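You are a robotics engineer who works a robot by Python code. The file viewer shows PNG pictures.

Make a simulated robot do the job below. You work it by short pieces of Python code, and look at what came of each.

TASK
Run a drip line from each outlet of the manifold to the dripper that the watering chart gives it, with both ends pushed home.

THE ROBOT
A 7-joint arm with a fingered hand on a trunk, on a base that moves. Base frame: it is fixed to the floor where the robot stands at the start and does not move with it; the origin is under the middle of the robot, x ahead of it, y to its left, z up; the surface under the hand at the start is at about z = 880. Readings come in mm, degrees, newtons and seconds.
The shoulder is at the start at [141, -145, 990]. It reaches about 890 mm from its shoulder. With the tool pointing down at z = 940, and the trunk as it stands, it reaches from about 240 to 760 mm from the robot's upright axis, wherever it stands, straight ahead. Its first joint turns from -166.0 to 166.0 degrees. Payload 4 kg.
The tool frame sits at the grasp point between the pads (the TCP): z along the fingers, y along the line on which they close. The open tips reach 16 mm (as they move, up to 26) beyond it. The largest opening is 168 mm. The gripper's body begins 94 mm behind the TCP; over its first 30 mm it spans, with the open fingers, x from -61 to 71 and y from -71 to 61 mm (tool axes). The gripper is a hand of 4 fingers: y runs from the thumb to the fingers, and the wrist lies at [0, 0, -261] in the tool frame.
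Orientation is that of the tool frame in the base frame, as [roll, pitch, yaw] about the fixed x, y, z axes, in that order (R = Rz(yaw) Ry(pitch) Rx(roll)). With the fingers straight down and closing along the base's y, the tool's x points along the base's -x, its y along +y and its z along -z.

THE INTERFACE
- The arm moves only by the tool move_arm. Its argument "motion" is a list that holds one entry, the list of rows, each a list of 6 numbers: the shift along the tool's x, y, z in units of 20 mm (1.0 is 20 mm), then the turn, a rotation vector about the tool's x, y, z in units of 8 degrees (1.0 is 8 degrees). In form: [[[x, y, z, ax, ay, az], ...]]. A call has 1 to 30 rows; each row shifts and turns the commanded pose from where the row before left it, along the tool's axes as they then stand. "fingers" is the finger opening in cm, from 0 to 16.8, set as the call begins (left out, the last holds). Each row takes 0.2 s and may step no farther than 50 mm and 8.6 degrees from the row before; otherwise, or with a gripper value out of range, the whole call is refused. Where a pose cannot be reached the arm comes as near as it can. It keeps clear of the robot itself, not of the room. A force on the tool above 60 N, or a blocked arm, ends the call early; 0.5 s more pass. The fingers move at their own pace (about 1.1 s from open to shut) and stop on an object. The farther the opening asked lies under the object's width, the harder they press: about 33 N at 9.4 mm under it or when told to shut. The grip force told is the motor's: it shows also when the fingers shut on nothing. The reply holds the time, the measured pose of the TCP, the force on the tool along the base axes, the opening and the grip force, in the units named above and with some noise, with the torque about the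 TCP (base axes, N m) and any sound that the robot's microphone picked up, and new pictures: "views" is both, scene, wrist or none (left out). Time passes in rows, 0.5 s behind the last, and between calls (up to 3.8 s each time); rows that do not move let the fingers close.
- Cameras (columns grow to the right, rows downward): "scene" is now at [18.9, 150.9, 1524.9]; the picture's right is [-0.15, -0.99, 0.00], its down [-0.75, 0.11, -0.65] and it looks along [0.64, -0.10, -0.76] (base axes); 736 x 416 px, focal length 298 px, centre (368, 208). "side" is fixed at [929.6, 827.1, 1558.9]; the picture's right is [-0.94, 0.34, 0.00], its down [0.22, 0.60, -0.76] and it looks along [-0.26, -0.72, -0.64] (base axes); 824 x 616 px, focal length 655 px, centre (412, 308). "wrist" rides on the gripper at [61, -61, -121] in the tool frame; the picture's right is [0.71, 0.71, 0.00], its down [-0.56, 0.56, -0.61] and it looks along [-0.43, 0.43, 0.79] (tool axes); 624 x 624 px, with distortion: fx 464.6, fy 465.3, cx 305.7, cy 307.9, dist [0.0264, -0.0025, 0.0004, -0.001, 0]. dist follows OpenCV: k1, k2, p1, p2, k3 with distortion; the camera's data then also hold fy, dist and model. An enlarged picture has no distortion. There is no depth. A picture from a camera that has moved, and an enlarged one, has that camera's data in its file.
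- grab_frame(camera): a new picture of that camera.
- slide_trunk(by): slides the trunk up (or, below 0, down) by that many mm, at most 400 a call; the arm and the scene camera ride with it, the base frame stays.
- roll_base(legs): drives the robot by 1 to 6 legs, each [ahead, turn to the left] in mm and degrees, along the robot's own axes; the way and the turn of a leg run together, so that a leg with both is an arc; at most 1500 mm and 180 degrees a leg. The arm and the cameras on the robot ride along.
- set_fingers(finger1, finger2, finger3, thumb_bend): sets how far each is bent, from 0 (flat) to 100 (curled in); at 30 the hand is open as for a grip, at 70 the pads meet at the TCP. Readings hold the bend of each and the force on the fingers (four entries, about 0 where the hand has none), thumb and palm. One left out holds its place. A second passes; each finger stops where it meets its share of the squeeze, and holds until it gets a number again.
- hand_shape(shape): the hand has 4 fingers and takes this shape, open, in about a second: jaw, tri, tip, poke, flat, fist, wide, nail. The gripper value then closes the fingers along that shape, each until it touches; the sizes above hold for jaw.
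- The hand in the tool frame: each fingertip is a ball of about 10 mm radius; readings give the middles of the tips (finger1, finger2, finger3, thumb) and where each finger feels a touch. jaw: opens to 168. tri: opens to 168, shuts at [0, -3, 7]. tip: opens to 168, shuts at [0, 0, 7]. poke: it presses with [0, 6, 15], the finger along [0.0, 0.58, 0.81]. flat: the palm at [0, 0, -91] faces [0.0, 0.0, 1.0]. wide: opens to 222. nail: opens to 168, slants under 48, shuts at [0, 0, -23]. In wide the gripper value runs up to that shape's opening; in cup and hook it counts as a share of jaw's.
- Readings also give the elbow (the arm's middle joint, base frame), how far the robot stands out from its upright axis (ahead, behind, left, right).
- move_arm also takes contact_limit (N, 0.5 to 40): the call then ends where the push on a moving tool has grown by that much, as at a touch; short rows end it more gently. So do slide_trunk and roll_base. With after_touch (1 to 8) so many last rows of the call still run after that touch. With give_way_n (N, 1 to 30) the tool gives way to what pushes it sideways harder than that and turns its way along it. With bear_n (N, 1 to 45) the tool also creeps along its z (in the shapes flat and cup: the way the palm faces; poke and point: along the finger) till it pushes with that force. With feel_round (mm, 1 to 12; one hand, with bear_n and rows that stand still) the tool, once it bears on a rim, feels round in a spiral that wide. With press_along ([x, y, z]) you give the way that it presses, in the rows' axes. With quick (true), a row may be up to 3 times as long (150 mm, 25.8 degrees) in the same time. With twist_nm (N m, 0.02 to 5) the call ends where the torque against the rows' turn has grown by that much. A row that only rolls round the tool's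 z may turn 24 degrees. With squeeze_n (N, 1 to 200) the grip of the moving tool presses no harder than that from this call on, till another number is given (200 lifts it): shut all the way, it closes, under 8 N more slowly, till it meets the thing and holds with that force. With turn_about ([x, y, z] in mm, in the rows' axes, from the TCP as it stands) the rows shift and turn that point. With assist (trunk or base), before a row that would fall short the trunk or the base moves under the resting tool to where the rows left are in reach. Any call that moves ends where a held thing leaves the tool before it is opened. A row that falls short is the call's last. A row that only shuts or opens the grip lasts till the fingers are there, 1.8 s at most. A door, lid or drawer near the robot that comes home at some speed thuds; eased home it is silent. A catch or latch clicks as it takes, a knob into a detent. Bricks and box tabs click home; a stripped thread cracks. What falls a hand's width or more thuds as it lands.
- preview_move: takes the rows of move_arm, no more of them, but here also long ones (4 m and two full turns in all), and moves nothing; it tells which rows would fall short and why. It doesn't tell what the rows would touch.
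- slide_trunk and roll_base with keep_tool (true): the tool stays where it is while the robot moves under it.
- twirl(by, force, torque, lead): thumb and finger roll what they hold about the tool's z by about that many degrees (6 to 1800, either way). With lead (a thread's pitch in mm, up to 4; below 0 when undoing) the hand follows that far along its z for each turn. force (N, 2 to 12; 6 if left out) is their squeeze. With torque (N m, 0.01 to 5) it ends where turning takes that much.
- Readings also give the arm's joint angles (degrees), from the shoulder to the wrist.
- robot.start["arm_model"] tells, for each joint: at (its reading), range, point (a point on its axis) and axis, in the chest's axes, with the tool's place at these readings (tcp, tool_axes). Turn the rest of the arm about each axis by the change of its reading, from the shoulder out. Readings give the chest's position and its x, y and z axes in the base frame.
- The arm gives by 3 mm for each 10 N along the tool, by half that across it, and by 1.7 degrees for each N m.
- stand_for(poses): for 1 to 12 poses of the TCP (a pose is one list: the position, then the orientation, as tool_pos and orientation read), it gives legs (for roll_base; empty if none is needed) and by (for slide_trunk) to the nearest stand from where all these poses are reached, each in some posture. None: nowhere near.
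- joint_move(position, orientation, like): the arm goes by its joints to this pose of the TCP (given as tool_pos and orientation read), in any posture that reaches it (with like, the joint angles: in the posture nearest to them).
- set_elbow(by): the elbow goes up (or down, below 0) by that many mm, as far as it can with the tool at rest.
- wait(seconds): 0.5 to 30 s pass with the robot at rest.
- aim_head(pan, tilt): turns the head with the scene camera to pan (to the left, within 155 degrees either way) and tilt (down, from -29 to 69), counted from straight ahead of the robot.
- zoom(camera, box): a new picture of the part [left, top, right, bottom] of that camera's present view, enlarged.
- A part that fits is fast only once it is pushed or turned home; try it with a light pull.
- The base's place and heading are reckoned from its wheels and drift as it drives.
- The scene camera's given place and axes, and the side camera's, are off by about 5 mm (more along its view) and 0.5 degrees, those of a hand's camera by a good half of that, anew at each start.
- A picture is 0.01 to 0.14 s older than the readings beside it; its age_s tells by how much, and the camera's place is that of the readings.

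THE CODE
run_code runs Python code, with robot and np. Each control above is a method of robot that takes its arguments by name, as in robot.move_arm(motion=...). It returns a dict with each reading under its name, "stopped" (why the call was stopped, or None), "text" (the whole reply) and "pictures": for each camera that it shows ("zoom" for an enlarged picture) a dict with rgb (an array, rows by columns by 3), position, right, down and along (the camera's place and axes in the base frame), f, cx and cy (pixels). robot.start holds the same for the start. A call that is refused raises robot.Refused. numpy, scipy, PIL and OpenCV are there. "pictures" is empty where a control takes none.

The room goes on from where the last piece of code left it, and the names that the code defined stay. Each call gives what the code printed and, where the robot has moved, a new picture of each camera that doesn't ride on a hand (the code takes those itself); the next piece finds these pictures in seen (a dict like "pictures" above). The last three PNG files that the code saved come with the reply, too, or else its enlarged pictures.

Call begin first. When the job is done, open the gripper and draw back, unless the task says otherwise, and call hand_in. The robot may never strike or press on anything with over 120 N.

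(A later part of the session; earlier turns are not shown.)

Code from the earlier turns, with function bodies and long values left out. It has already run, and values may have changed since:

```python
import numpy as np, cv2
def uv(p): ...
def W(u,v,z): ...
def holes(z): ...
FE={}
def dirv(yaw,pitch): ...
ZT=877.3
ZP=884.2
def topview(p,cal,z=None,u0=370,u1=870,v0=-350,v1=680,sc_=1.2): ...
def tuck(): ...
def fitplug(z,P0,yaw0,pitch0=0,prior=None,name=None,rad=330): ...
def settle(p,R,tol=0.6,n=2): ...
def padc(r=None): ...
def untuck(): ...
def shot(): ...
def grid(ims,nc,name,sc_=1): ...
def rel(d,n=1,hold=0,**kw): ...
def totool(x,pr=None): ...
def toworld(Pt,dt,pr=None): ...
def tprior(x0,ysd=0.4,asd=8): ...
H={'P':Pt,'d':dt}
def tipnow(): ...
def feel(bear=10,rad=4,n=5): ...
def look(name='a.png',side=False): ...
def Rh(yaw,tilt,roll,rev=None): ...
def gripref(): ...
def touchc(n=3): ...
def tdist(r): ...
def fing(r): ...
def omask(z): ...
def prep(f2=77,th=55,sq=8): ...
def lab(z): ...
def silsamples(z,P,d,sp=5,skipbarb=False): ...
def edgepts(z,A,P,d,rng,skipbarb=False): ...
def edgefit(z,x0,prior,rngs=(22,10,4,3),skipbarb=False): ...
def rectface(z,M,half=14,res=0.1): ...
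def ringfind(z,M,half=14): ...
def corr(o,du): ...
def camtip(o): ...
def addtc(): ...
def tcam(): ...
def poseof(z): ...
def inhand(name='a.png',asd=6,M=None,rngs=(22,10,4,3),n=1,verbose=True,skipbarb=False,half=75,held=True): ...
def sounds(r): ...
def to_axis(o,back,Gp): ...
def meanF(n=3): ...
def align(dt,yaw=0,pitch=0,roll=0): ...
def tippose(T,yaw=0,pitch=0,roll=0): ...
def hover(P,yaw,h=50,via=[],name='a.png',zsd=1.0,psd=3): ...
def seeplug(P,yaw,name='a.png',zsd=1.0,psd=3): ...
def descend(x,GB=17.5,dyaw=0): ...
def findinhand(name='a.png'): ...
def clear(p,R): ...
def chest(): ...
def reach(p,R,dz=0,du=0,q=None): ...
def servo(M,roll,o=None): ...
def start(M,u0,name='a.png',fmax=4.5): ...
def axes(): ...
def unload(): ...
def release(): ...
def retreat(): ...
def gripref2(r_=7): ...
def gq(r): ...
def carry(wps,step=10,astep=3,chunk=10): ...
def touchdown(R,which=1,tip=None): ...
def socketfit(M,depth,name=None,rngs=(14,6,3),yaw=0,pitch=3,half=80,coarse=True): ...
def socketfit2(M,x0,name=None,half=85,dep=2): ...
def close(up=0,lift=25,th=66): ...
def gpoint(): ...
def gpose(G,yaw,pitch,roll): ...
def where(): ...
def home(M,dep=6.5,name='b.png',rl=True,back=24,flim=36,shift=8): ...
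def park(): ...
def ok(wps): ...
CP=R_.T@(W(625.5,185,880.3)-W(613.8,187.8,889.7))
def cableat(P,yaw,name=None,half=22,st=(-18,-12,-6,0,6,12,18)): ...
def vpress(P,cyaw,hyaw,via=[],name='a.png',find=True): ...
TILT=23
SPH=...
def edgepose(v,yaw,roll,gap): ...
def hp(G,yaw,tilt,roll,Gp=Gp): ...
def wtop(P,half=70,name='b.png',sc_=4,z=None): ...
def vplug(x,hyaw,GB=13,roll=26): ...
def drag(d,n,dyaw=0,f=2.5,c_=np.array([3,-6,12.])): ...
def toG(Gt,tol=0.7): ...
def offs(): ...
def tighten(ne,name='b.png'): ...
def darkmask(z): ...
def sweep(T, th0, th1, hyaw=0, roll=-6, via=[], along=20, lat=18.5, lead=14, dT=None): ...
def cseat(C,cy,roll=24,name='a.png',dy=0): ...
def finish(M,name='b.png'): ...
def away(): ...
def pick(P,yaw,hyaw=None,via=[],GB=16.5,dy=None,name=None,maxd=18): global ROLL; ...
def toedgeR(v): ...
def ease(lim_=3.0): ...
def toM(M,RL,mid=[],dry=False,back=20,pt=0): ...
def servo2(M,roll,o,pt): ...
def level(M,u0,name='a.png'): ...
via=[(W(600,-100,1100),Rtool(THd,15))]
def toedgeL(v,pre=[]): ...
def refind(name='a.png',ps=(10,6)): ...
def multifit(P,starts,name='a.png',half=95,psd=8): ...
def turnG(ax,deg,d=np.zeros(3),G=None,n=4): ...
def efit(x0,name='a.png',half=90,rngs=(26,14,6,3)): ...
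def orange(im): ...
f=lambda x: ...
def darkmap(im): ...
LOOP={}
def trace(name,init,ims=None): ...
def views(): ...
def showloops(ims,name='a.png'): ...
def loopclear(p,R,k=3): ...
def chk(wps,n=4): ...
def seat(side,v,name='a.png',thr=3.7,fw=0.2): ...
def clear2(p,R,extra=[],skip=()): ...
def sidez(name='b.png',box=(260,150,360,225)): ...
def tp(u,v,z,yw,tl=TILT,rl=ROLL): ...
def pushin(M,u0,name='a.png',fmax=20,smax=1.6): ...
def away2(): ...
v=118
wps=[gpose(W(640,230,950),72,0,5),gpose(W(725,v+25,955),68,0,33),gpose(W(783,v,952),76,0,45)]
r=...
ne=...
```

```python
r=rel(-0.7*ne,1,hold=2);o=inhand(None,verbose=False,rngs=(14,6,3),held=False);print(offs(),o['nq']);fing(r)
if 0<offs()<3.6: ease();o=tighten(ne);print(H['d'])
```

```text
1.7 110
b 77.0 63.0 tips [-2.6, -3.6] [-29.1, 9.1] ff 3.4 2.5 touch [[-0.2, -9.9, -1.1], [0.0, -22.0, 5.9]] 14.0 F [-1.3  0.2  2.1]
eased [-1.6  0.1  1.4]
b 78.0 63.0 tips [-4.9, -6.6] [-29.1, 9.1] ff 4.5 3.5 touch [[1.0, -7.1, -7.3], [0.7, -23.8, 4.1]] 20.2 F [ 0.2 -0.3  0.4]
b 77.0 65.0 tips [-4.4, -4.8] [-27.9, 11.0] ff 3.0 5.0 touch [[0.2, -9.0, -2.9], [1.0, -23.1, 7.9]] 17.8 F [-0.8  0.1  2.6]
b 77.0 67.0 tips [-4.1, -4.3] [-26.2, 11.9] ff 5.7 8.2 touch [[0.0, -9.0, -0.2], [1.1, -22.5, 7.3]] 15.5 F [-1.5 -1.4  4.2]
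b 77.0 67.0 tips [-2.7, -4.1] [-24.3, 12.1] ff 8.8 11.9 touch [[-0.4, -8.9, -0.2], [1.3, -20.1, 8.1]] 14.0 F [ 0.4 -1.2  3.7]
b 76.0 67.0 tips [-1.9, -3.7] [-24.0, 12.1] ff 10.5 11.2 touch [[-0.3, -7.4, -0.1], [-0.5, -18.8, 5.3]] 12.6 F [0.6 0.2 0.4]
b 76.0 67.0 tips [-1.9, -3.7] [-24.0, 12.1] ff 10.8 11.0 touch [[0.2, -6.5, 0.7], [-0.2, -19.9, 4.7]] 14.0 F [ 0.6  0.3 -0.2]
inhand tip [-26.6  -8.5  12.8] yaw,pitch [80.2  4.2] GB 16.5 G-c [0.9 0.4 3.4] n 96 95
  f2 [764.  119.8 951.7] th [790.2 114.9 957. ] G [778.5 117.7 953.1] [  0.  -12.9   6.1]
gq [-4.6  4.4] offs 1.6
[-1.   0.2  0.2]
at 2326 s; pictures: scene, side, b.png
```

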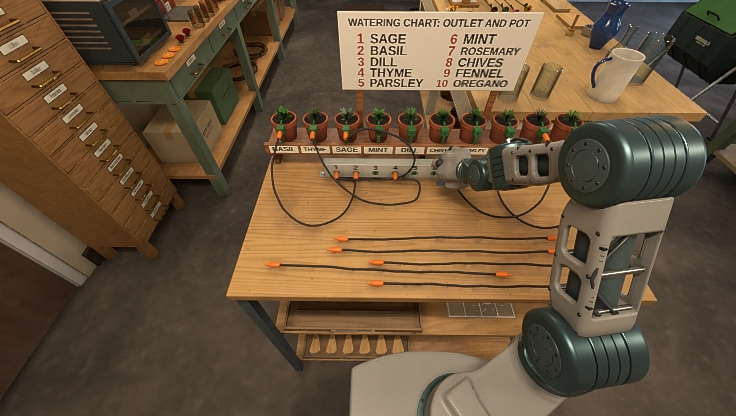

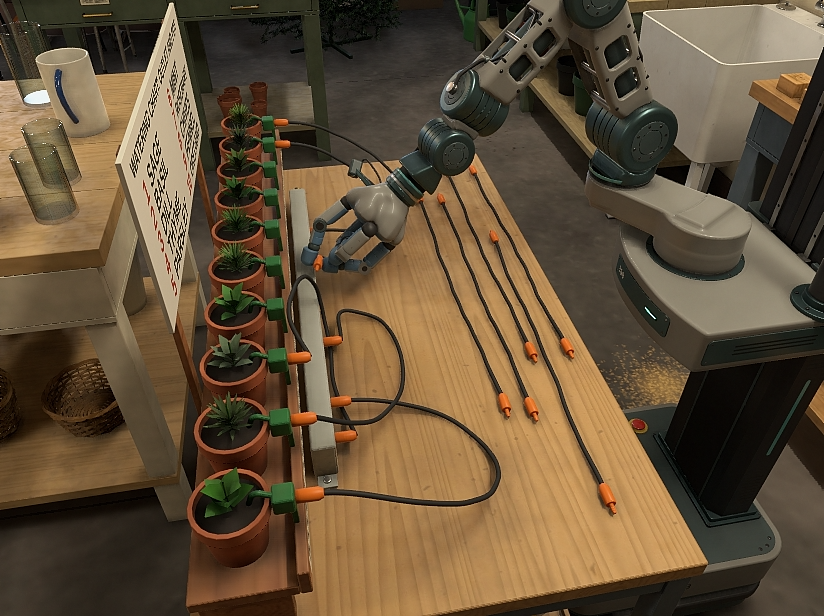

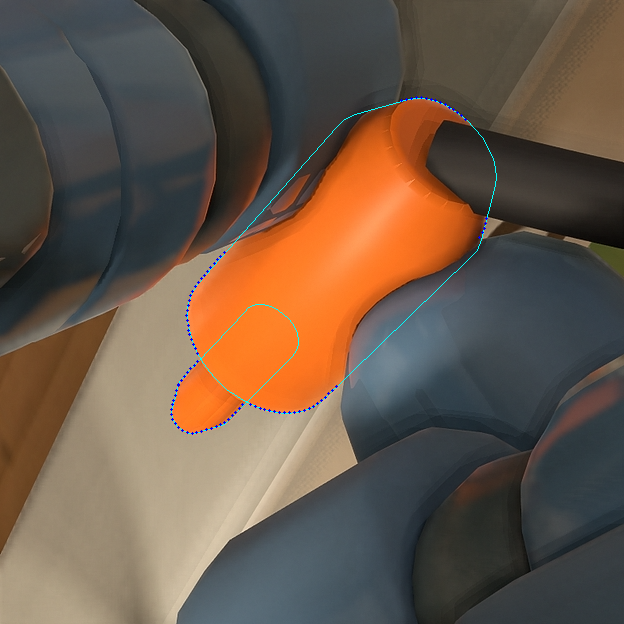

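```python
M=FE['M7'];RL=3
mid=[gpose(W(745,110,962),65,3,35),gpose(W(715,90,945),30,0,12),gpose(W(708,74,920),5,0,4)]
chk(mid+[tippose(M+W(-42,0,4),0,0,RL),tippose(M+W(8,0,0),0,0,RL)])
o=toM(M,RL,mid);print(H['d'])
```

```text
((44.7, (-16, 0, -25), 'manifold'), (58, 'c1', (-40, 0, -42)))
    ((67.0, (-16, 0, -25), 'manifold'), (73, 'c1', (-40, 0, -42)))
    ((48.9, (-40, 0, -42), 'manifold'), (67, 'c4', (0, 46, -38)))
    ((35.1, (-40, 0, -42), 'manifold'), (56, 'c4', (0, 46, -38)))
    ((-1.5, (-28, 0, -33), 'manifold'), (49, 'c4', (0, 46, -38)))
OK
[(66.3, (-16, 0, -25), 'manifold'), (68.2, (-28, 0, -33), 'manifold'), (48.9, (-40, 0, -42), 'manifold'), (35.1, (-40, 0, -42), 'manifold'), (15.4, (-40, 0, -42), 'manifold'), (-5.1, (-16, 0, -25), 'manifold')] OK
  c [754.7 128.  959.8] ff 10.8 10.9 13.0 [-5.8  3.8] F [ 0.2  0.1 -0.8]
  c [741.4 105.6 945.8] ff 10.8 10.9 13.2 [-5.5  3.7] F [1.  0.3 0.2]
  c [735.3  76.  919.5] ff 10.8 10.9 14.7 [-4.8  3.1] F [ 0.2 -0.6 -0.6]
  c [763.8  70.4 902.1] ff 10.9 11.0 14.8 [-4.7  3.7] F [-0.2  0.8 -0.4]
inhand tip [-26.4  -8.7  12.6] yaw,pitch [-0.2 -0.3] GB 16.8 G-c [0.9 0.3 3.2] n 78 77
 hole-M [-0.  0.  0.] 0.84 tip-hole [-20.2  -0.1   0.4]
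[-1.   0.2  0.2]
at 2336 s; pictures: scene, side, b.png
```

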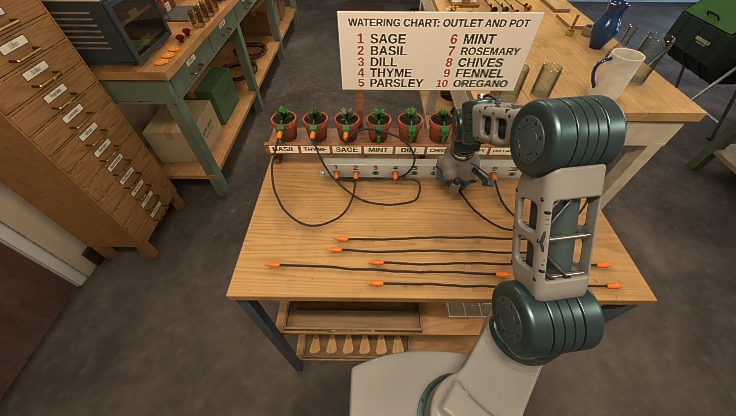

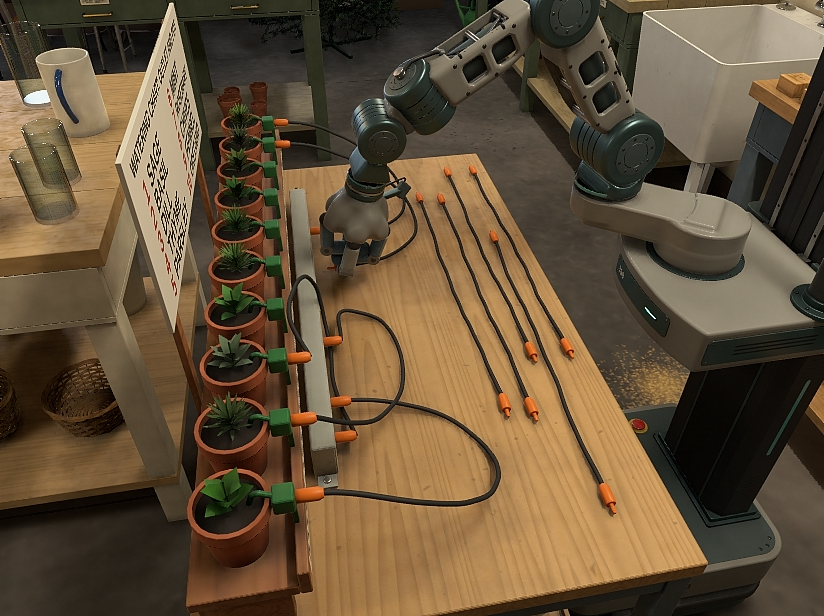

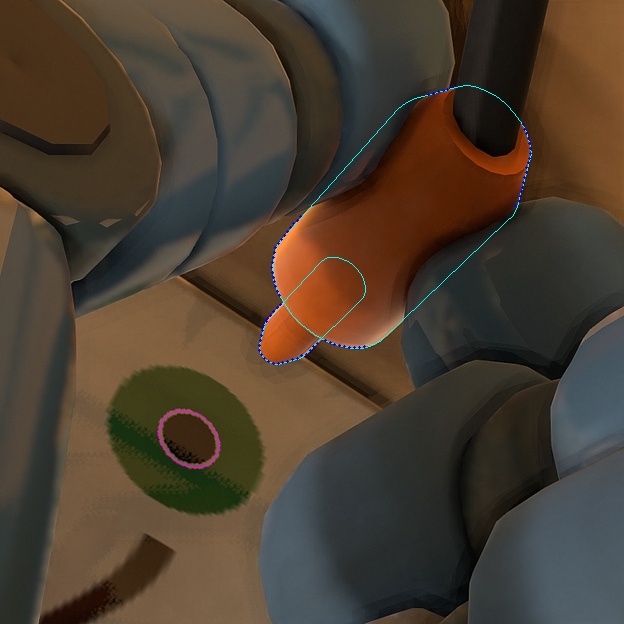

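```python
o,u0=servo2(M,RL,o,8);o,dep=level(M,u0,name='b.png')
if dep>2.5: o,dep,snap=pushin(M,2.0); print(dep,snap)
```

```text
inhand tip [-26.5  -8.6  12.7] yaw,pitch [-0.2  7.8] GB 16.3 G-c [0.9 0.3 3.3] n 87 85
 hole-M [-0.  -0.6 -0.6] 0.88 tip-hole [-15.9   1.1   0. ]
  tip-hole [-8.9  0.  -0.2] 0.88 96 [-0.4  8.1]
  tip-hole [-4.2 -0.4  0.2] 0.67 95 [-0.3  8.3]
b 76.0 68.0 tips [-1.9, -3.7] [-24.0, 12.1] ff 10.9 11.0 touch [[0.7, -6.8, -0.1], [0.5, -19.8, 4.6]] 13.8 F [-0.9 -0.2 -0.6]
  depth [ 1.4 -0.9 -0.4] [0.4 5.6] 70 [-0.8 -0.2 -0.2]
at 2343 s; pictures: scene, side, b.png
```

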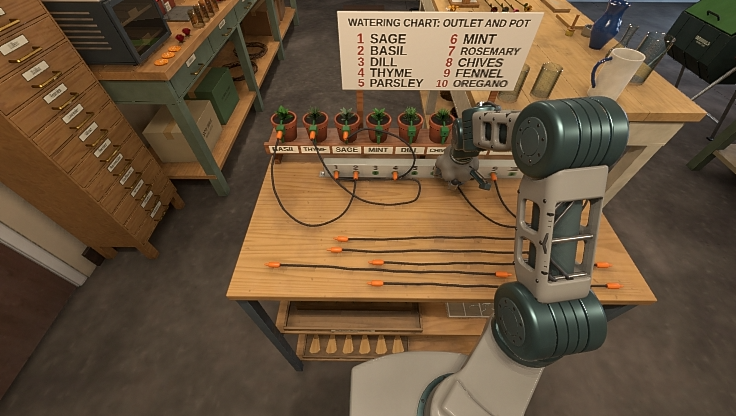

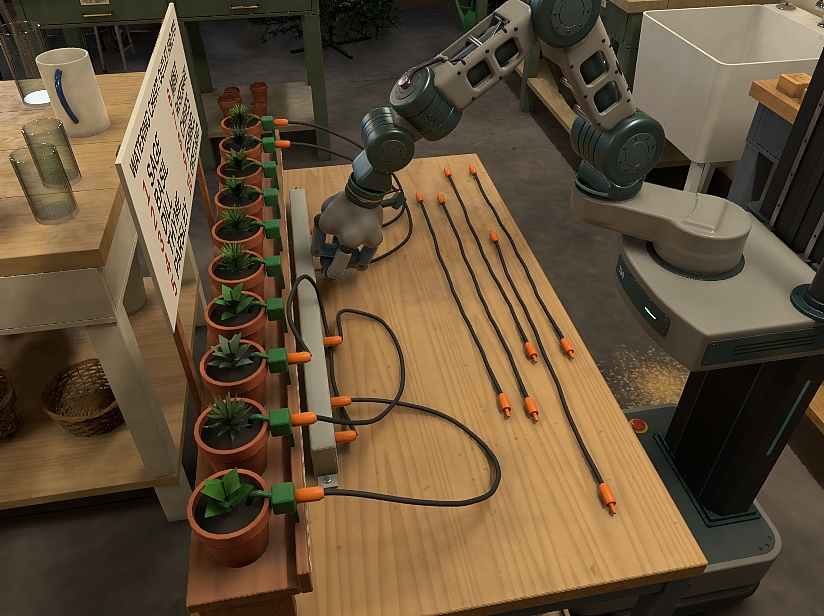

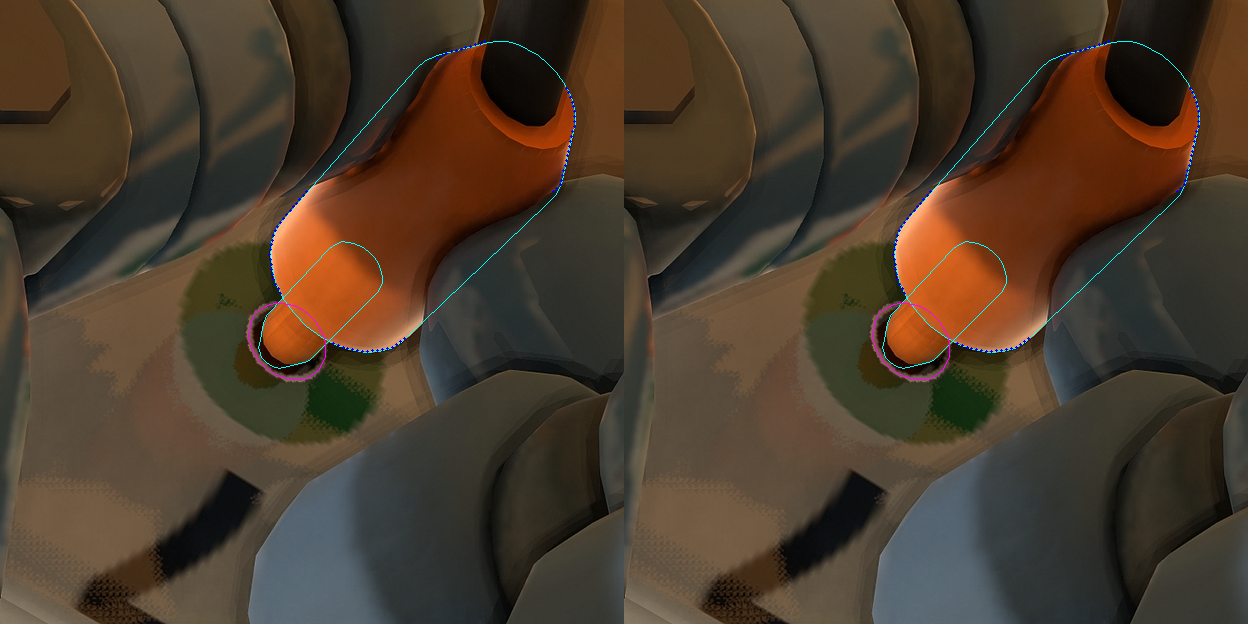

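```python
o,dep=level(M,1.4,name='b.png')
if dep>2.5: o,dep,snap=pushin(M,2.0); print(dep,snap)
```

```text
b 76.0 68.0 tips [-1.9, -3.7] [-24.0, 12.1] ff 11.3 11.0 touch [[0.1, -7.2, -0.3], [-0.4, -19.6, 5.4]] 13.7 F [-3.3  1.   0.2]
  depth [ 4.2  0.1 -0.4] [0.8 6.6] 73 [-4.   0.2 -0.7]
  depth [ 3.6 -0.3 -0.4] [1.4 3.4] 71 [-2.6  0.3 -0.8]
  depth [ 4.9 -0.2 -1.1] [1.  0.8] 69 [-3.6 -0.4 -1.2]
b 76.0 68.0 tips [-1.9, -3.7] [-24.0, 12.1] ff 10.0 11.2 touch [[0.0, -7.9, 0.2], [0.4, -18.9, 5.5]] 12.2 F [-4.6 -0.2 -1.9]
  depth [ 5.1  0.  -0.7] [ 1.  -0.2]
  depth [ 5.9  0.3 -1.8] slip [ 0.2 -0.1 -0.2] [ 0.6 -0.4] F [-3.8 -1.  -1.8] ff [0.0, 9.8] [-5.8  3.3] [] 62
  depth [ 7.9  0.5 -1.5] slip [-0.3  0.1  0.2] [1.4 0.4] F [-6.4 -0.3 -1. ] ff [0.0, 10.2] [-5.7  3.4] [] 70
  depth [ 7.9 -0.7 -0.2] slip [-0.7  0.1  0.4] [1.5 0.5] F [-8.2 -0.1 -0.8] ff [0.0, 10.6] [-6.2  4.2] [] 65
  depth [ 7.2  1.6 -1.4] slip [-1.   0.3 -0.1] [ 2.1 -0.4] F [-8.8  0.  -0.9] ff [0.0, 10.9] [-5.9  2.4] [] 65
  depth [ 8.4  0.2 -1.5] slip [-2.1  0.   0.1] [ 1.5 -0.5] F [-9.9  0.3 -0.7] ff [0.0, 11.0] [-4.4  4.8] [] 67
8.421670947803696 False
at 2361 s; pictures: scene, side, b.png, a.png
```

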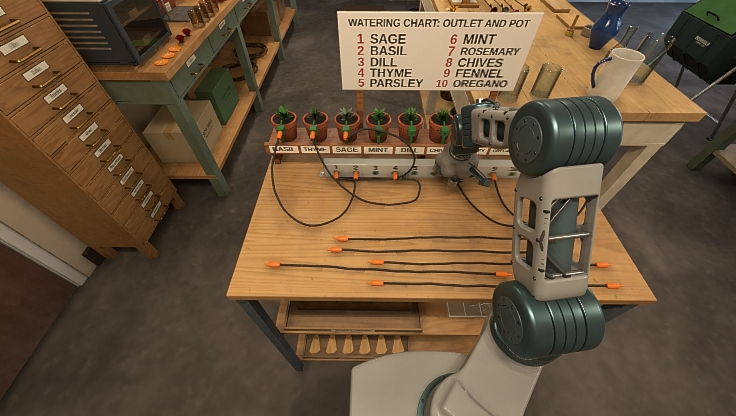

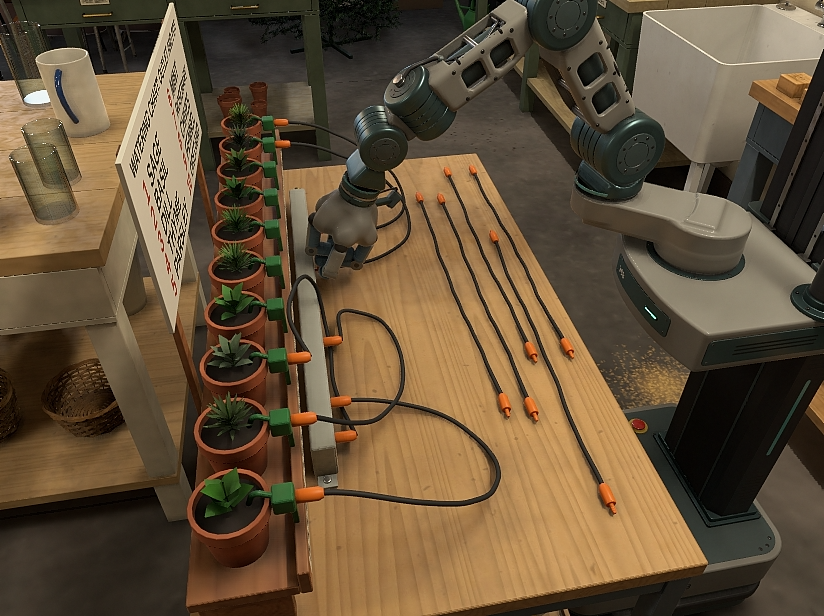

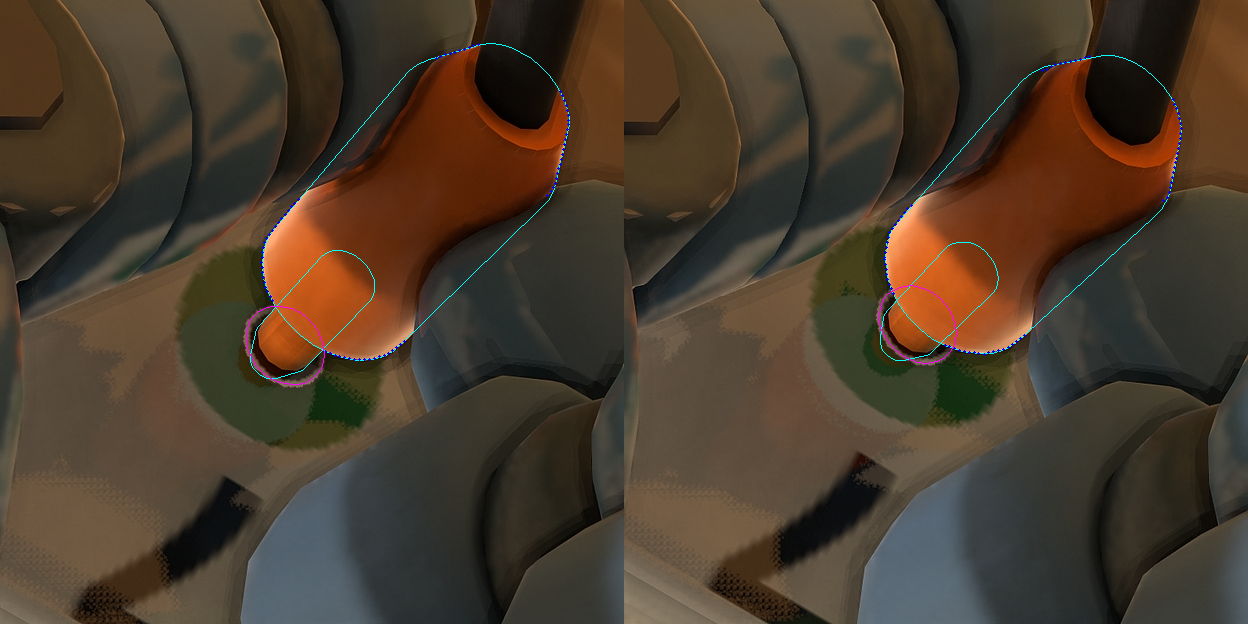

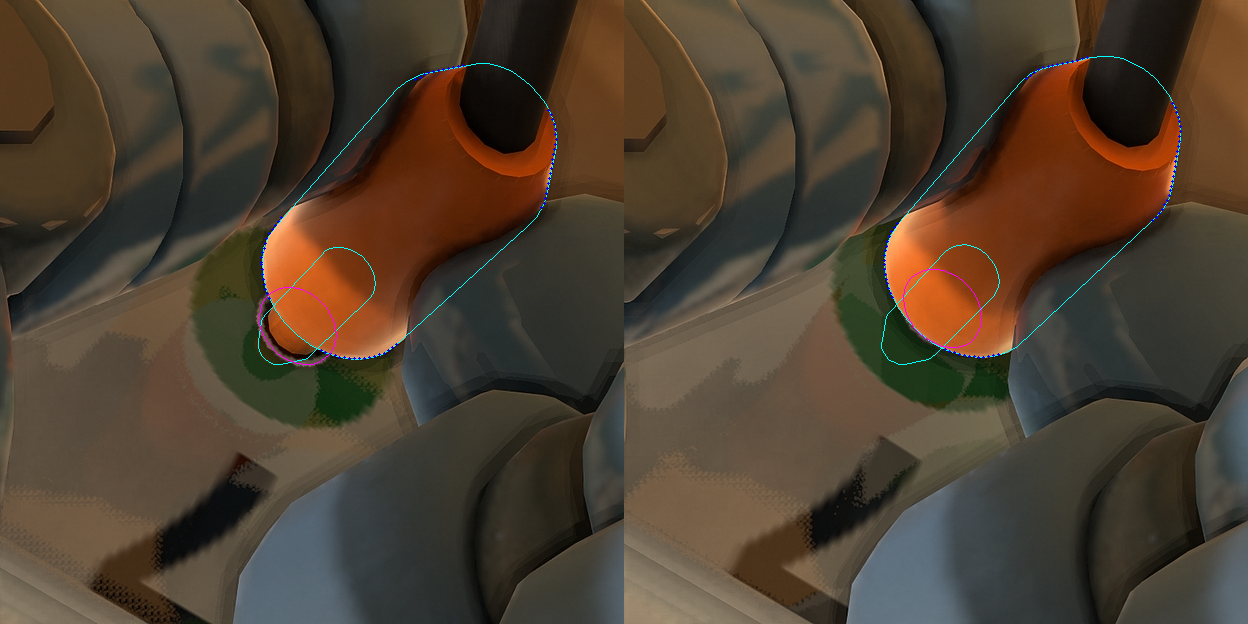

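```python
snap=home(M,8,shift=10)
if snap: away();park();z=look('a.png')
```

```text
socket: face-M [-4.  -1.  -0.2] yaw,pitch [2.4 0.3] n 106 105
  to taper [ 0.1 -2.2 -3.1]
b 76.0 68.0 tips [-0.8, -1.8] [-21.3, 10.7] ff 11.3 11.8 touch [[-2.8, -5.1, 2.6], [-4.2, -16.0, 8.2]] 12.3 F [-2.6 -1.2  1.3]
   [0.4 0.1 0.5] F [-8.4 -0.3 -0. ] [0.0, 12.8] 12.2 []
   [ 0.4 -0.3 -0.5] F [-12.6   0.2   1.2] [0.1, 15.2] 14.8 []
   [ 6.1 -0.3  0.2] F [-10.9  -0.1   0.9] [0.1, 14.6] 12.7 ['heard: snap']
   [ 6.1 -1.4  1.1] F [-12.6   0.7  -0. ] [0.0, 15.1] 13.6 []
   [5.8 0.4 0.3] F [-15.2  -0.2   1.2] [0.1, 16.5] 12.8 []
socket: face-M [ 0.6  0.1 -0.1] yaw,pitch [0.5 0.4] n 116 115
SNAP
at 2393 s; pictures: scene, side, b.png, a.png
```

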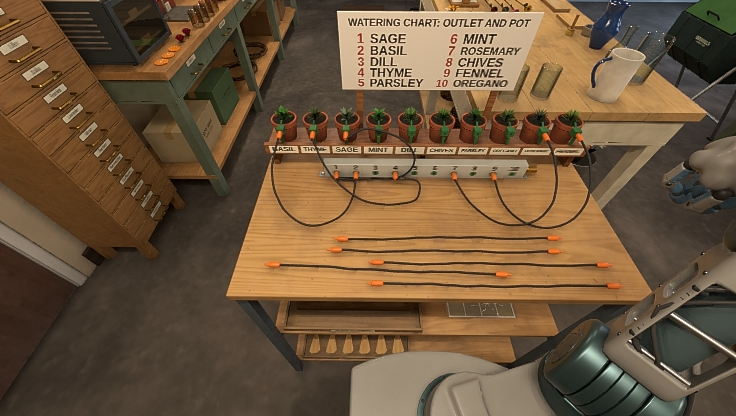

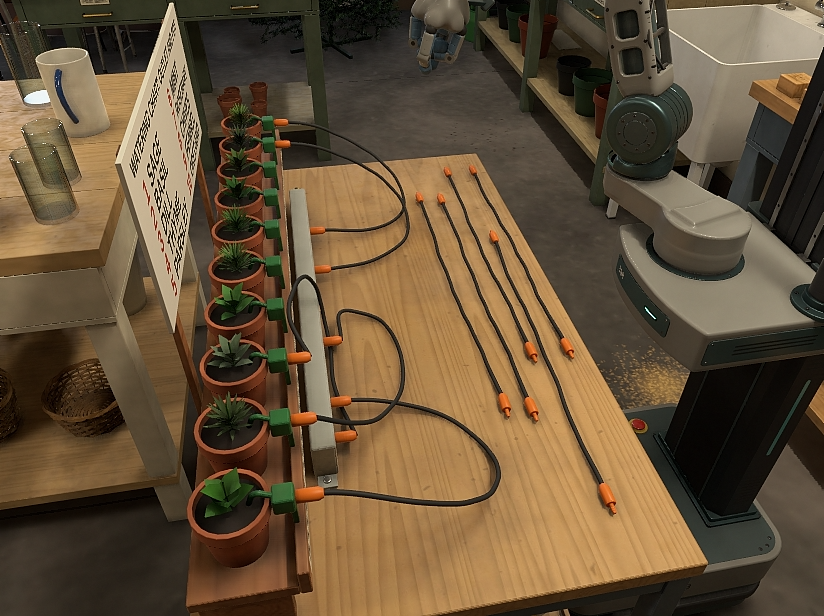

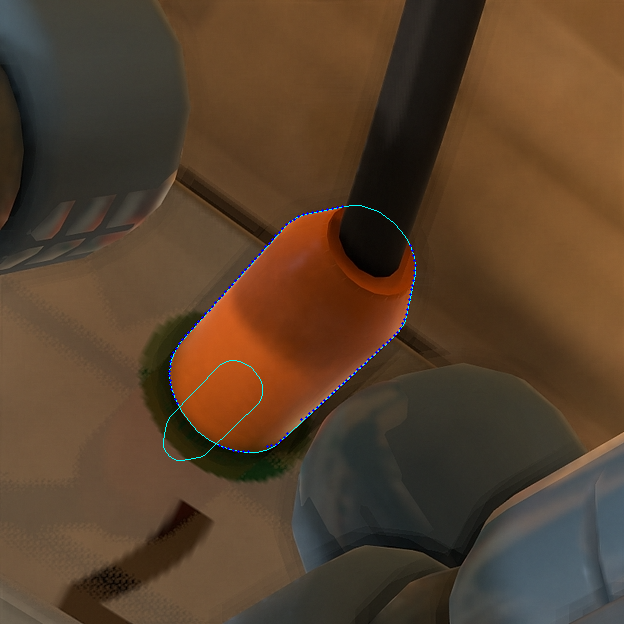

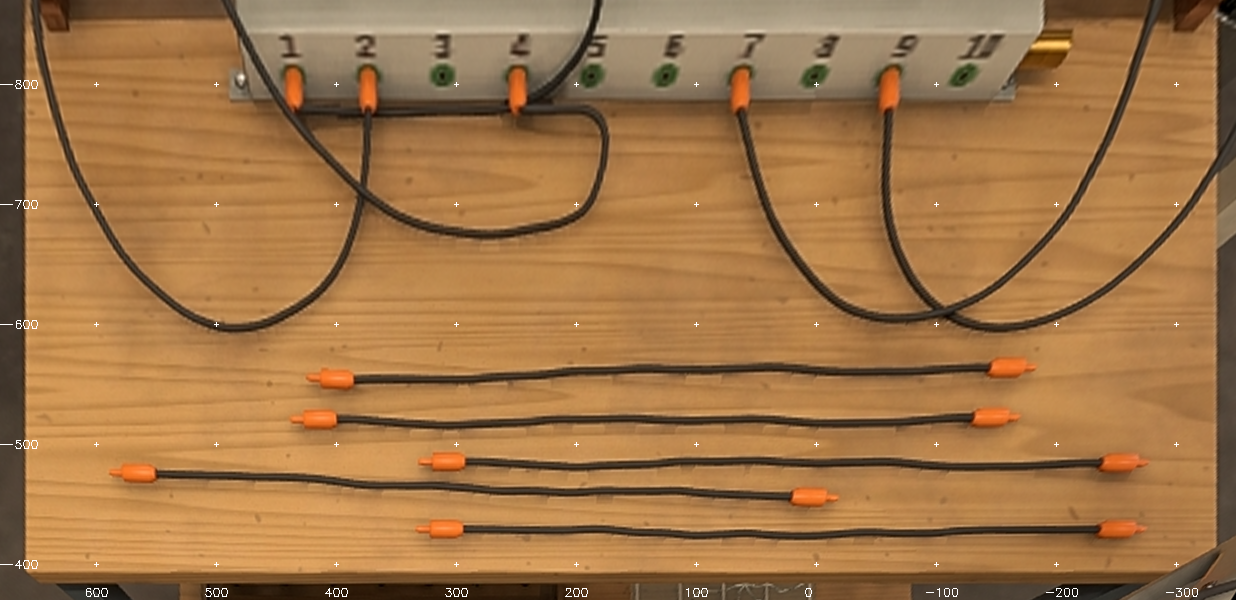

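```python
ims=views()
trace('c7',[(757,71,902),(720,66,895),(650,45,882),(595,-10,882),(595,-100,900),(660,-165,960),(750,-178,1010),(801,-171,1017)],ims)
trace('c9',[(757,-49,902),(720,-49,895),(650,-55,882),(590,-120,882),(590,-200,895),(660,-270,960),(750,-275,1010),(801,-266,1017)],ims)
trace('c4',[(757,251,902),(758,215,905),(755,175,903),(700,180,886),(672,230,880),(668,300,890),(675,380,925),(705,460,975),(760,492,1012),(801,494,1017)],ims)
trace('c1',[(757,431,902),(775,380,885),(777,300,880),(777,230,885),(780,190,925),(790,185,985),(812,230,1035),(820,310,1048),(812,370,1035),(801,399,1017)],ims)
showloops(ims,'a.png')
print(np.round([uv(a) for a in LOOP['c1'][36::4]]));print(np.round([uv(a) for a in LOOP['c4'][44::4]]))
GN=np.array([0,-13,6.]);
def seatpose(side,v,yaw=None,roll=None):
    R=Rh(yaw or (76 if side>0 else -88),TILT,roll or (45 if side>0 else -30));return (W(784,v,941) if side>0 else W(781,v,938))-R@GN,R
for s in (1,-1):
    p,R=seatpose(s,0);print(s,[(c,tuple(int(a) for a in uv(p+R@np.array(c,float)))) for c,_ in SPH[:9]])
```

```text
c7 len 526 [(757, 71, 902), (709, 53, 891), (666, 34, 890), (634, 6, 885), (612, -29, 881), (601, -70, 885), (603, -112, 900), (624, -147, 926), (667, -169, 958), (733, -175, 992)]
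c9 len 527 [(757, -48, 902), (701, -50, 892), (657, -66, 883), (622, -94, 879), (600, -130, 880), (593, -168, 889), (601, -204, 905), (623, -235, 926), (669, -261, 957), (740, -278, 993)]
c4 len 548 [(757, 251, 902), (754, 198, 913), (726, 181, 891), (696, 193, 883), (682, 219, 881), (675, 272, 881), (682, 332, 881), (698, 379, 897), (705, 423, 945), (747, 459, 965)]
c1 len 544 [(757, 431, 902), (777, 336, 882), (778, 275, 881), (777, 231, 895), (783, 200, 932), (787, 204, 976), (797, 213, 992), (812, 217, 987), (816, 263, 1018), (814, 342, 1034)]
[[ 786.  199.  956.]
 [ 788.  205.  977.]
 [ 791.  212.  990.]
 [ 798.  214.  992.]
 [ 806.  213.  988.]
 [ 813.  218.  988.]
 [ 816.  235. 1000.]
 [ 816.  264. 1019.]
 [ 816.  301. 1033.]
 [ 815.  343. 1034.]
 [ 810.  380. 1026.]]
[[677. 304. 881.]
 [683. 332. 882.]
 [691. 357. 885.]
 [698. 379. 897.]
 [701. 402. 920.]
 [705. 423. 945.]
 [719. 443. 961.]
 [747. 460. 965.]
 [780. 478. 980.]]
1 [((0, 0, -130), (673, -7, 1021)), ((0, 0, -185), (632, -12, 1056)), ((0, 0, -261), (574, -20, 1106)), ((70, -70, -137), (696, -101, 1043)), ((0, 46, -38), (714, 21, 931)), ((0, -58, -45), (773, -24, 1003)), ((-40, 0, -42), (748, 36, 979)), ((-28, 0, -33), (752, 26, 968)), ((40, 0, -39), (733, -34, 946))]
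-1 [((0, 0, -130), (722, 46, 1052)), ((0, 0, -185), (694, 64, 1096)), ((0, 0, -261), (655, 88, 1156)), ((70, -70, -137), (656, 97, 998)), ((0, 46, -38), (809, 27, 1000)), ((0, -58, -45), (716, 6, 957)), ((-40, 0, -42), (768, -18, 997)), ((-28, 0, -33), (773, -10, 986)), ((40, 0, -39), (767, 54, 964))]
at 2393 s; pictures: a.png
```

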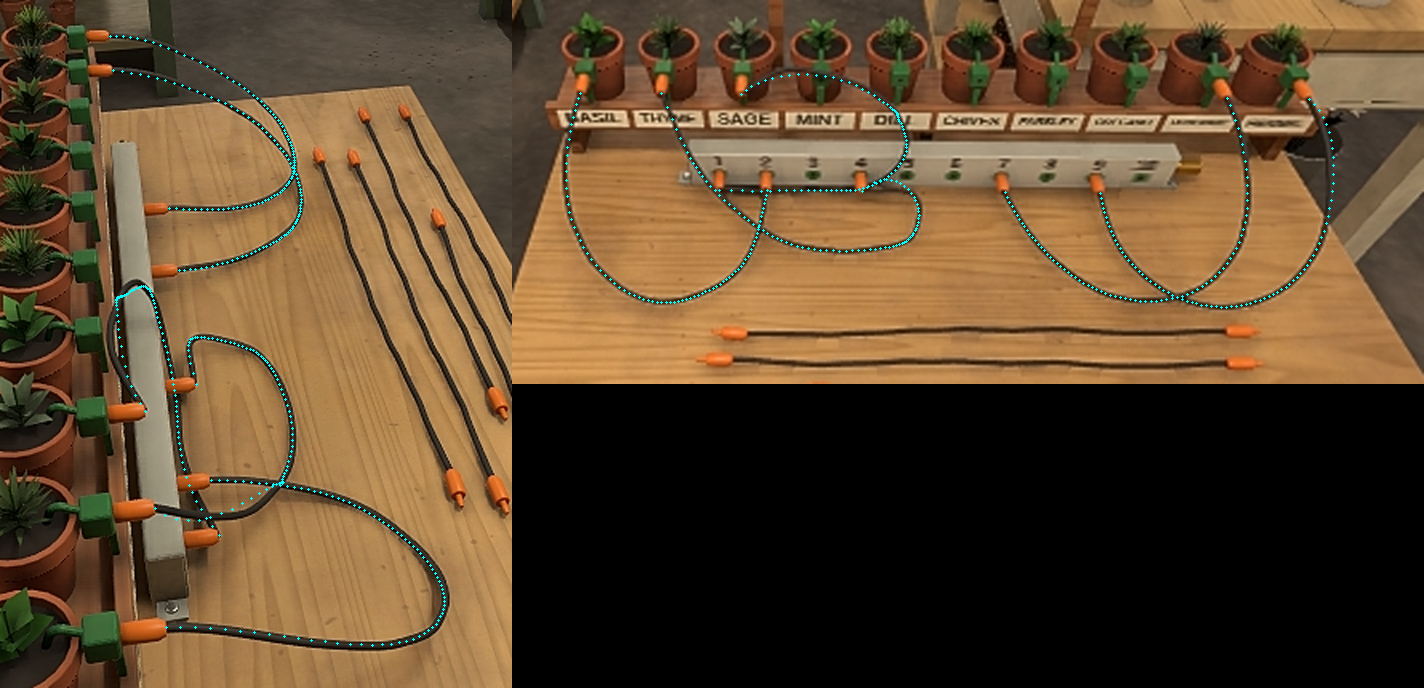

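```python
P=W(563,55,ZT+3)
for hy in (-85,-80,-72):
    R=Rh(hy,23,30);p=P-R@CP
    print(hy,ok(via+[(p+[0,0,50],R),(p,R),(p+W(5,190,0),R)]),loopclear(p,R,1),loopclear(p+W(5,190,0),R,1))
```

```text
-85 OK [(27, 'c7', (0, 46, -38))] [(27, 'c4', (0, 46, -38))]
-80 OK [(33, 'c7', (0, 46, -38))] [(27, 'c4', (0, 46, -38))]
-72 OK [(42, 'c7', (0, 46, -38))] [(29, 'c4', (0, 46, -38))]
at 2393 s; pictures: scene, side
```

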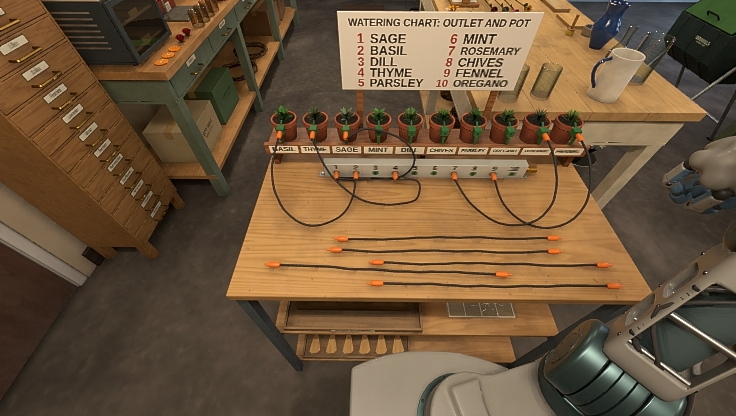

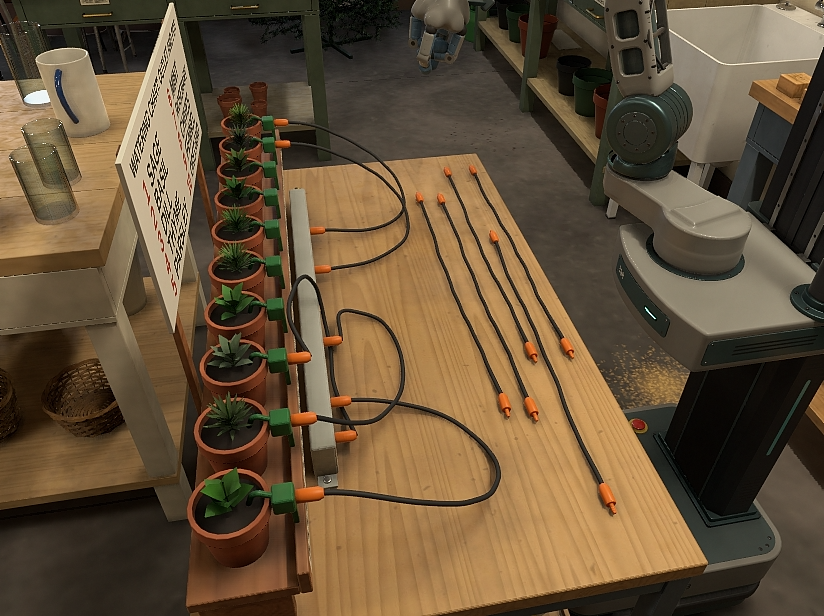

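```python
prep(77,56,8);R=Rh(95,23,30);P=W(686,208,ZT+3.5);p=P-R@CP
print(ok(via+[(W(650,150,1000),Rh(60,20,20)),(p+[0,0,50],R),(p,R),(p+W(-50,80,0),R)]),loopclear(p,R),clear(p,R))
P=vpress(P,115,95,via=via+[(W(650,150,1000),Rh(60,20,20))],name='a.png');drag(W(-52,78,0),12);rel([0,0,35],3);z=sidez(box=(280,250,520,430))
```

```text
OK [(3, 'c4', (0, -2, -3)), (65, 'c1', (0, -40, -15)), (94, 'c7', (70, -70, -137))] (9.0, (0, 46, -38), 'table')
cable [686.7 208.3 880.8] 112.3 7 [-1.8  0.7  1.   0.8  0.6 -0.1 -1.1]
STOP stopped in row 9: the force on the tool changed by as much as was asked; the commanded pos
vpress [-1.4 -1.   3. ]
b 76.0 69.0 tips [-1.4, -3.5] [-14.2, 8.4] ff 0.0 0.0 touch [None, None] None F [-0.6 -0.1  2.5]
None
b 76.0 69.0 tips [-1.4, -3.5] [-14.2, 8.4] ff 0.1 0.1 touch [None, None] None F [ 1.  -0.5  1.8]
[622.8 286.4 892.2] [46.9, -77.1, 14.9, 136.3, -5.1, -8.0, -147.2]
at 2411 s; pictures: scene, side, a.png, b.png
```

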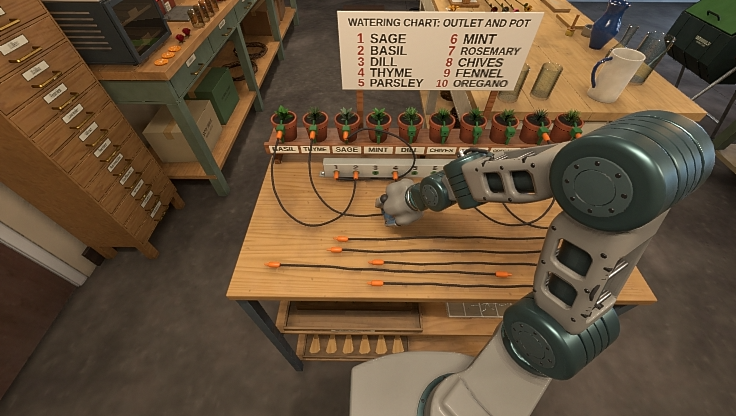

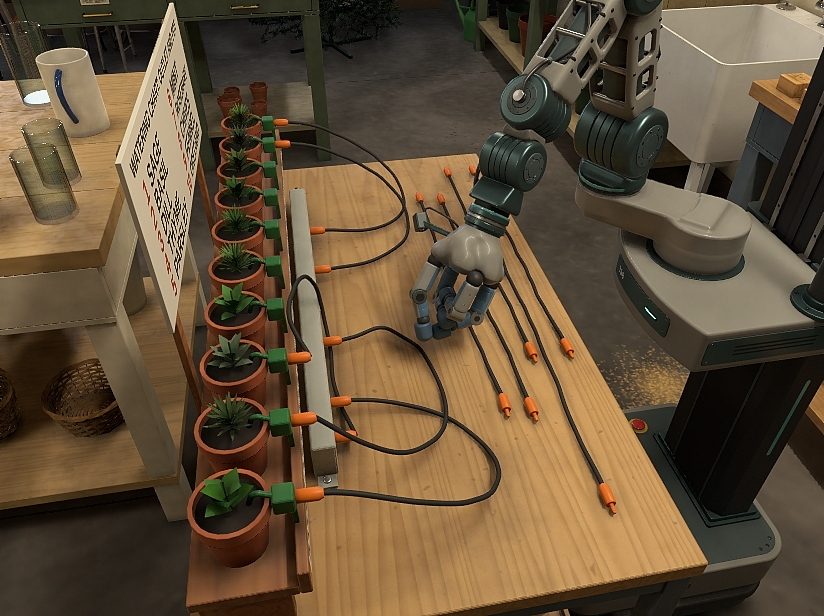

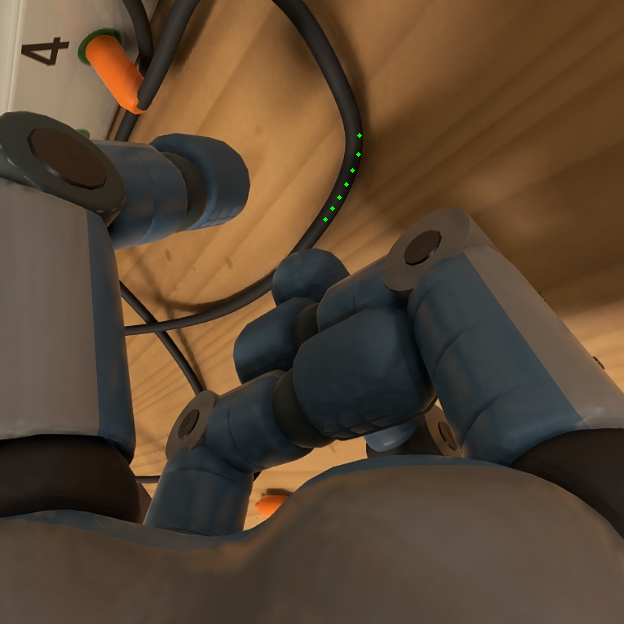

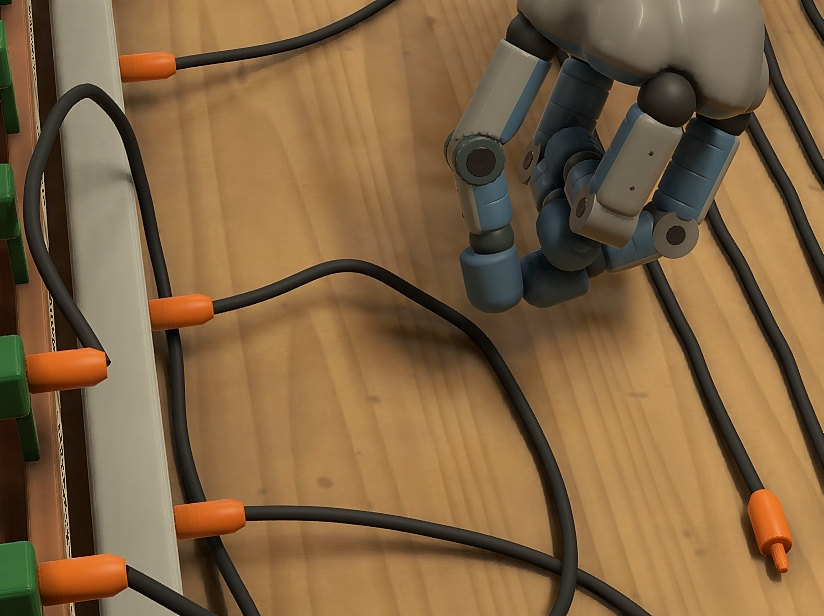

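```python
rel([0,0,30],2);park();prep(77,56,8)
P=vpress(W(563,55,ZT+3),-90,-82,via=via+[(W(560,40,1000),Rh(-55,22,18))],name='a.png');drag(W(-3,185,0),22);rel([0,0,35],3);rel([0,0,40],2);park();z=look('b.png')
```

```text
cable [562.3  55.  880.3] -90.7 7 [-0.   0.  -0.1  0.2  0.   0.1 -0.1]
STOP stopped in row 7: the force on the tool changed by as much as was asked; the commanded pos
vpress [ 0.7 -1.2  2.6]
b 76.0 69.0 tips [-1.9, -1.9] [-14.1, 8.3] ff 0.0 0.0 touch [None, None] None F [ 0.1 -0.3  1.6]
None
b 76.0 69.0 tips [-1.9, -1.9] [-14.1, 8.3] ff 0.0 0.0 touch [None, None] None F [ 0.8 -1.7  2.2]
[569.6 239.7 892.7] [11.0, -45.5, 41.8, 92.4, 31.1, 81.7, 3.7]
Traceback (most recent call last):
  File "code245", line 2, in <module>
    P=vpress(W(563,55,ZT+3),-90,-82,via=via+[(W(560,40,1000),Rh(-55,22,18))],name='a.png');drag(W(-3,185,0),22);rel([0,0,35],3);rel([0,0,40],2);park();z=look('b.png')
                                                                                                                                                ~~~~^^
  File "code111", line 6, in park
    path(wps+[(W(600,-100,1100),Rtool(THd,15)),PARK]);return state()
    ~~~~^^^^^^^^^^^^^^^^^^^^^^^^^^^^^^^^^^^^^^^^^^^^^
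  File "code15", line 7, in path
    if 'would fall short' in t: raise RuntimeError(t)
                                ^^^^^^^^^^^^^^^^^^^^^
RuntimeError: would fall short: row 1, 2, 3, 4 (row 1: joint 5 at its end (1 is at the shoulder); short by 23.0 mm and 0.0 degrees; another posture of the arm reaches the last pose; with assist the robot looks for a place from which the rows are in reach)
fingertips at the last pose, as now bent (base frame): [[598.0, -156.0, 1133.0], [589.0, -156.0, 1107.0], [553.0, -148.0, 1150.0], [590.0, -169.0, 1096.0]]
at 2443 s; pictures: scene, side, a.png
```

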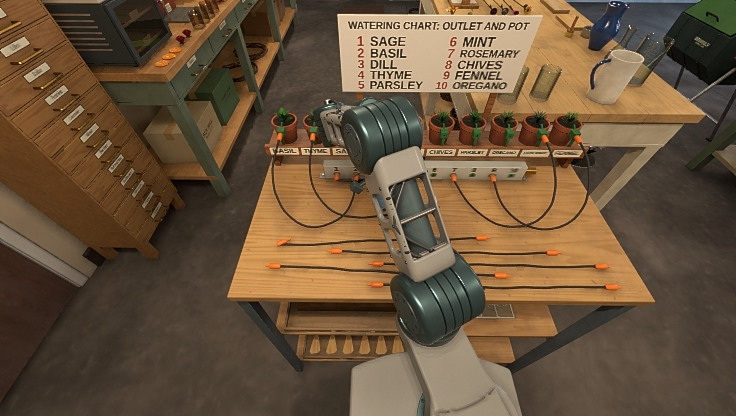

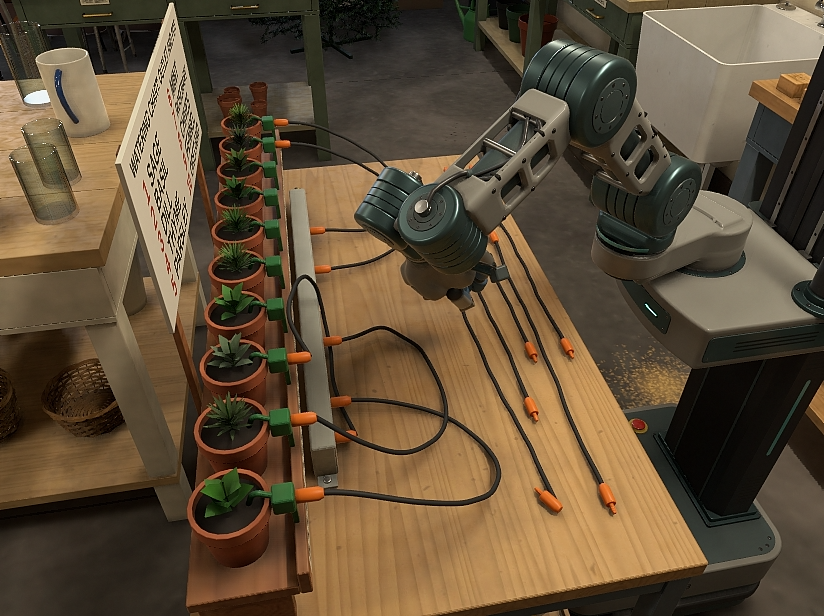

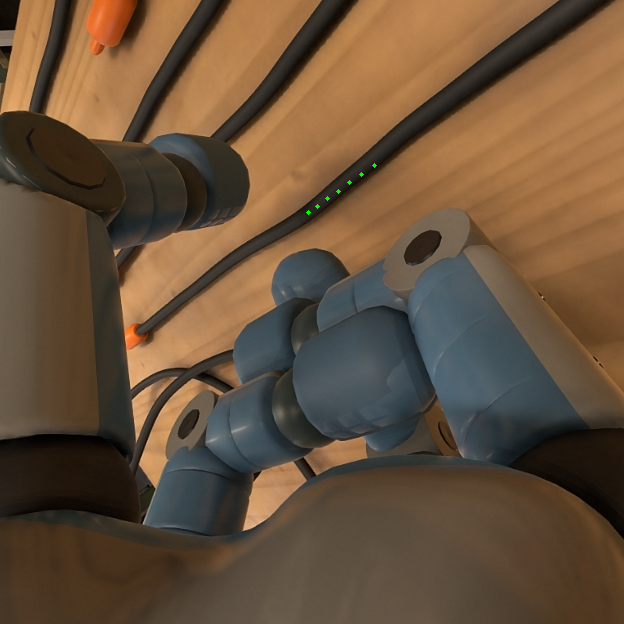

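```python
prep(78,56,8);o=pick(W(562,25,ZP),-90,-86,via=[(W(570,100,960),Rh(-80,23,26))],name='a.png',GB=17.5)
```

```text
plug [562.3  16.4 884. ] [-88.5   0. ] q 0.86 155 155 j [-7.4, 6.9, 30.1, 105.2, 52.5, 61.4, -41.6]
dy 2 (82.6, (0, 0, -261), 'drip') OK
STOP stopped in row 12: the force on the tool changed by as much as was asked; the commanded po
err [ 0.8 -0.1  6. ] [0.0, 0.7, 0.1, 0.1, 0.0, 0.0]
b 77.0 56.0 tips [-4.3, -4.3] [-38.5, 7.5] ff 0.7 0.0 touch [[3.1, 1.8, -6.9], None] None F [0.4 0.5 0.6]
b 77.0 63.0 tips [-2.7, -4.4] [-29.0, 9.3] ff 2.0 8.3 touch [[1.4, -8.6, 0.4], [3.9, -28.6, 16.5]] 25.8 F [-2.1 -0.1  7.5]
b 77.0 64.0 tips [-2.7, -4.4] [-27.7, 8.8] ff 3.3 3.3 touch [[-0.1, -9.2, 1.0], [0.0, -20.1, 7.5]] 12.7 F [-0.7  0.7 -1.2]
gq [-6.5  5.4]
inhand tip [-25.1  -9.3  18.4] yaw,pitch [-87.3   2.8] GB 16.9 G-c [1.9 1.5 5. ] n 96 95
  f2 [580.9  34.3 912.7] th [552.8  31.7 912. ] G [565.6  29.9 905. ] [  0. -13.  10.]
offs 7.9
at 2461 s; pictures: scene, side, a.png
```

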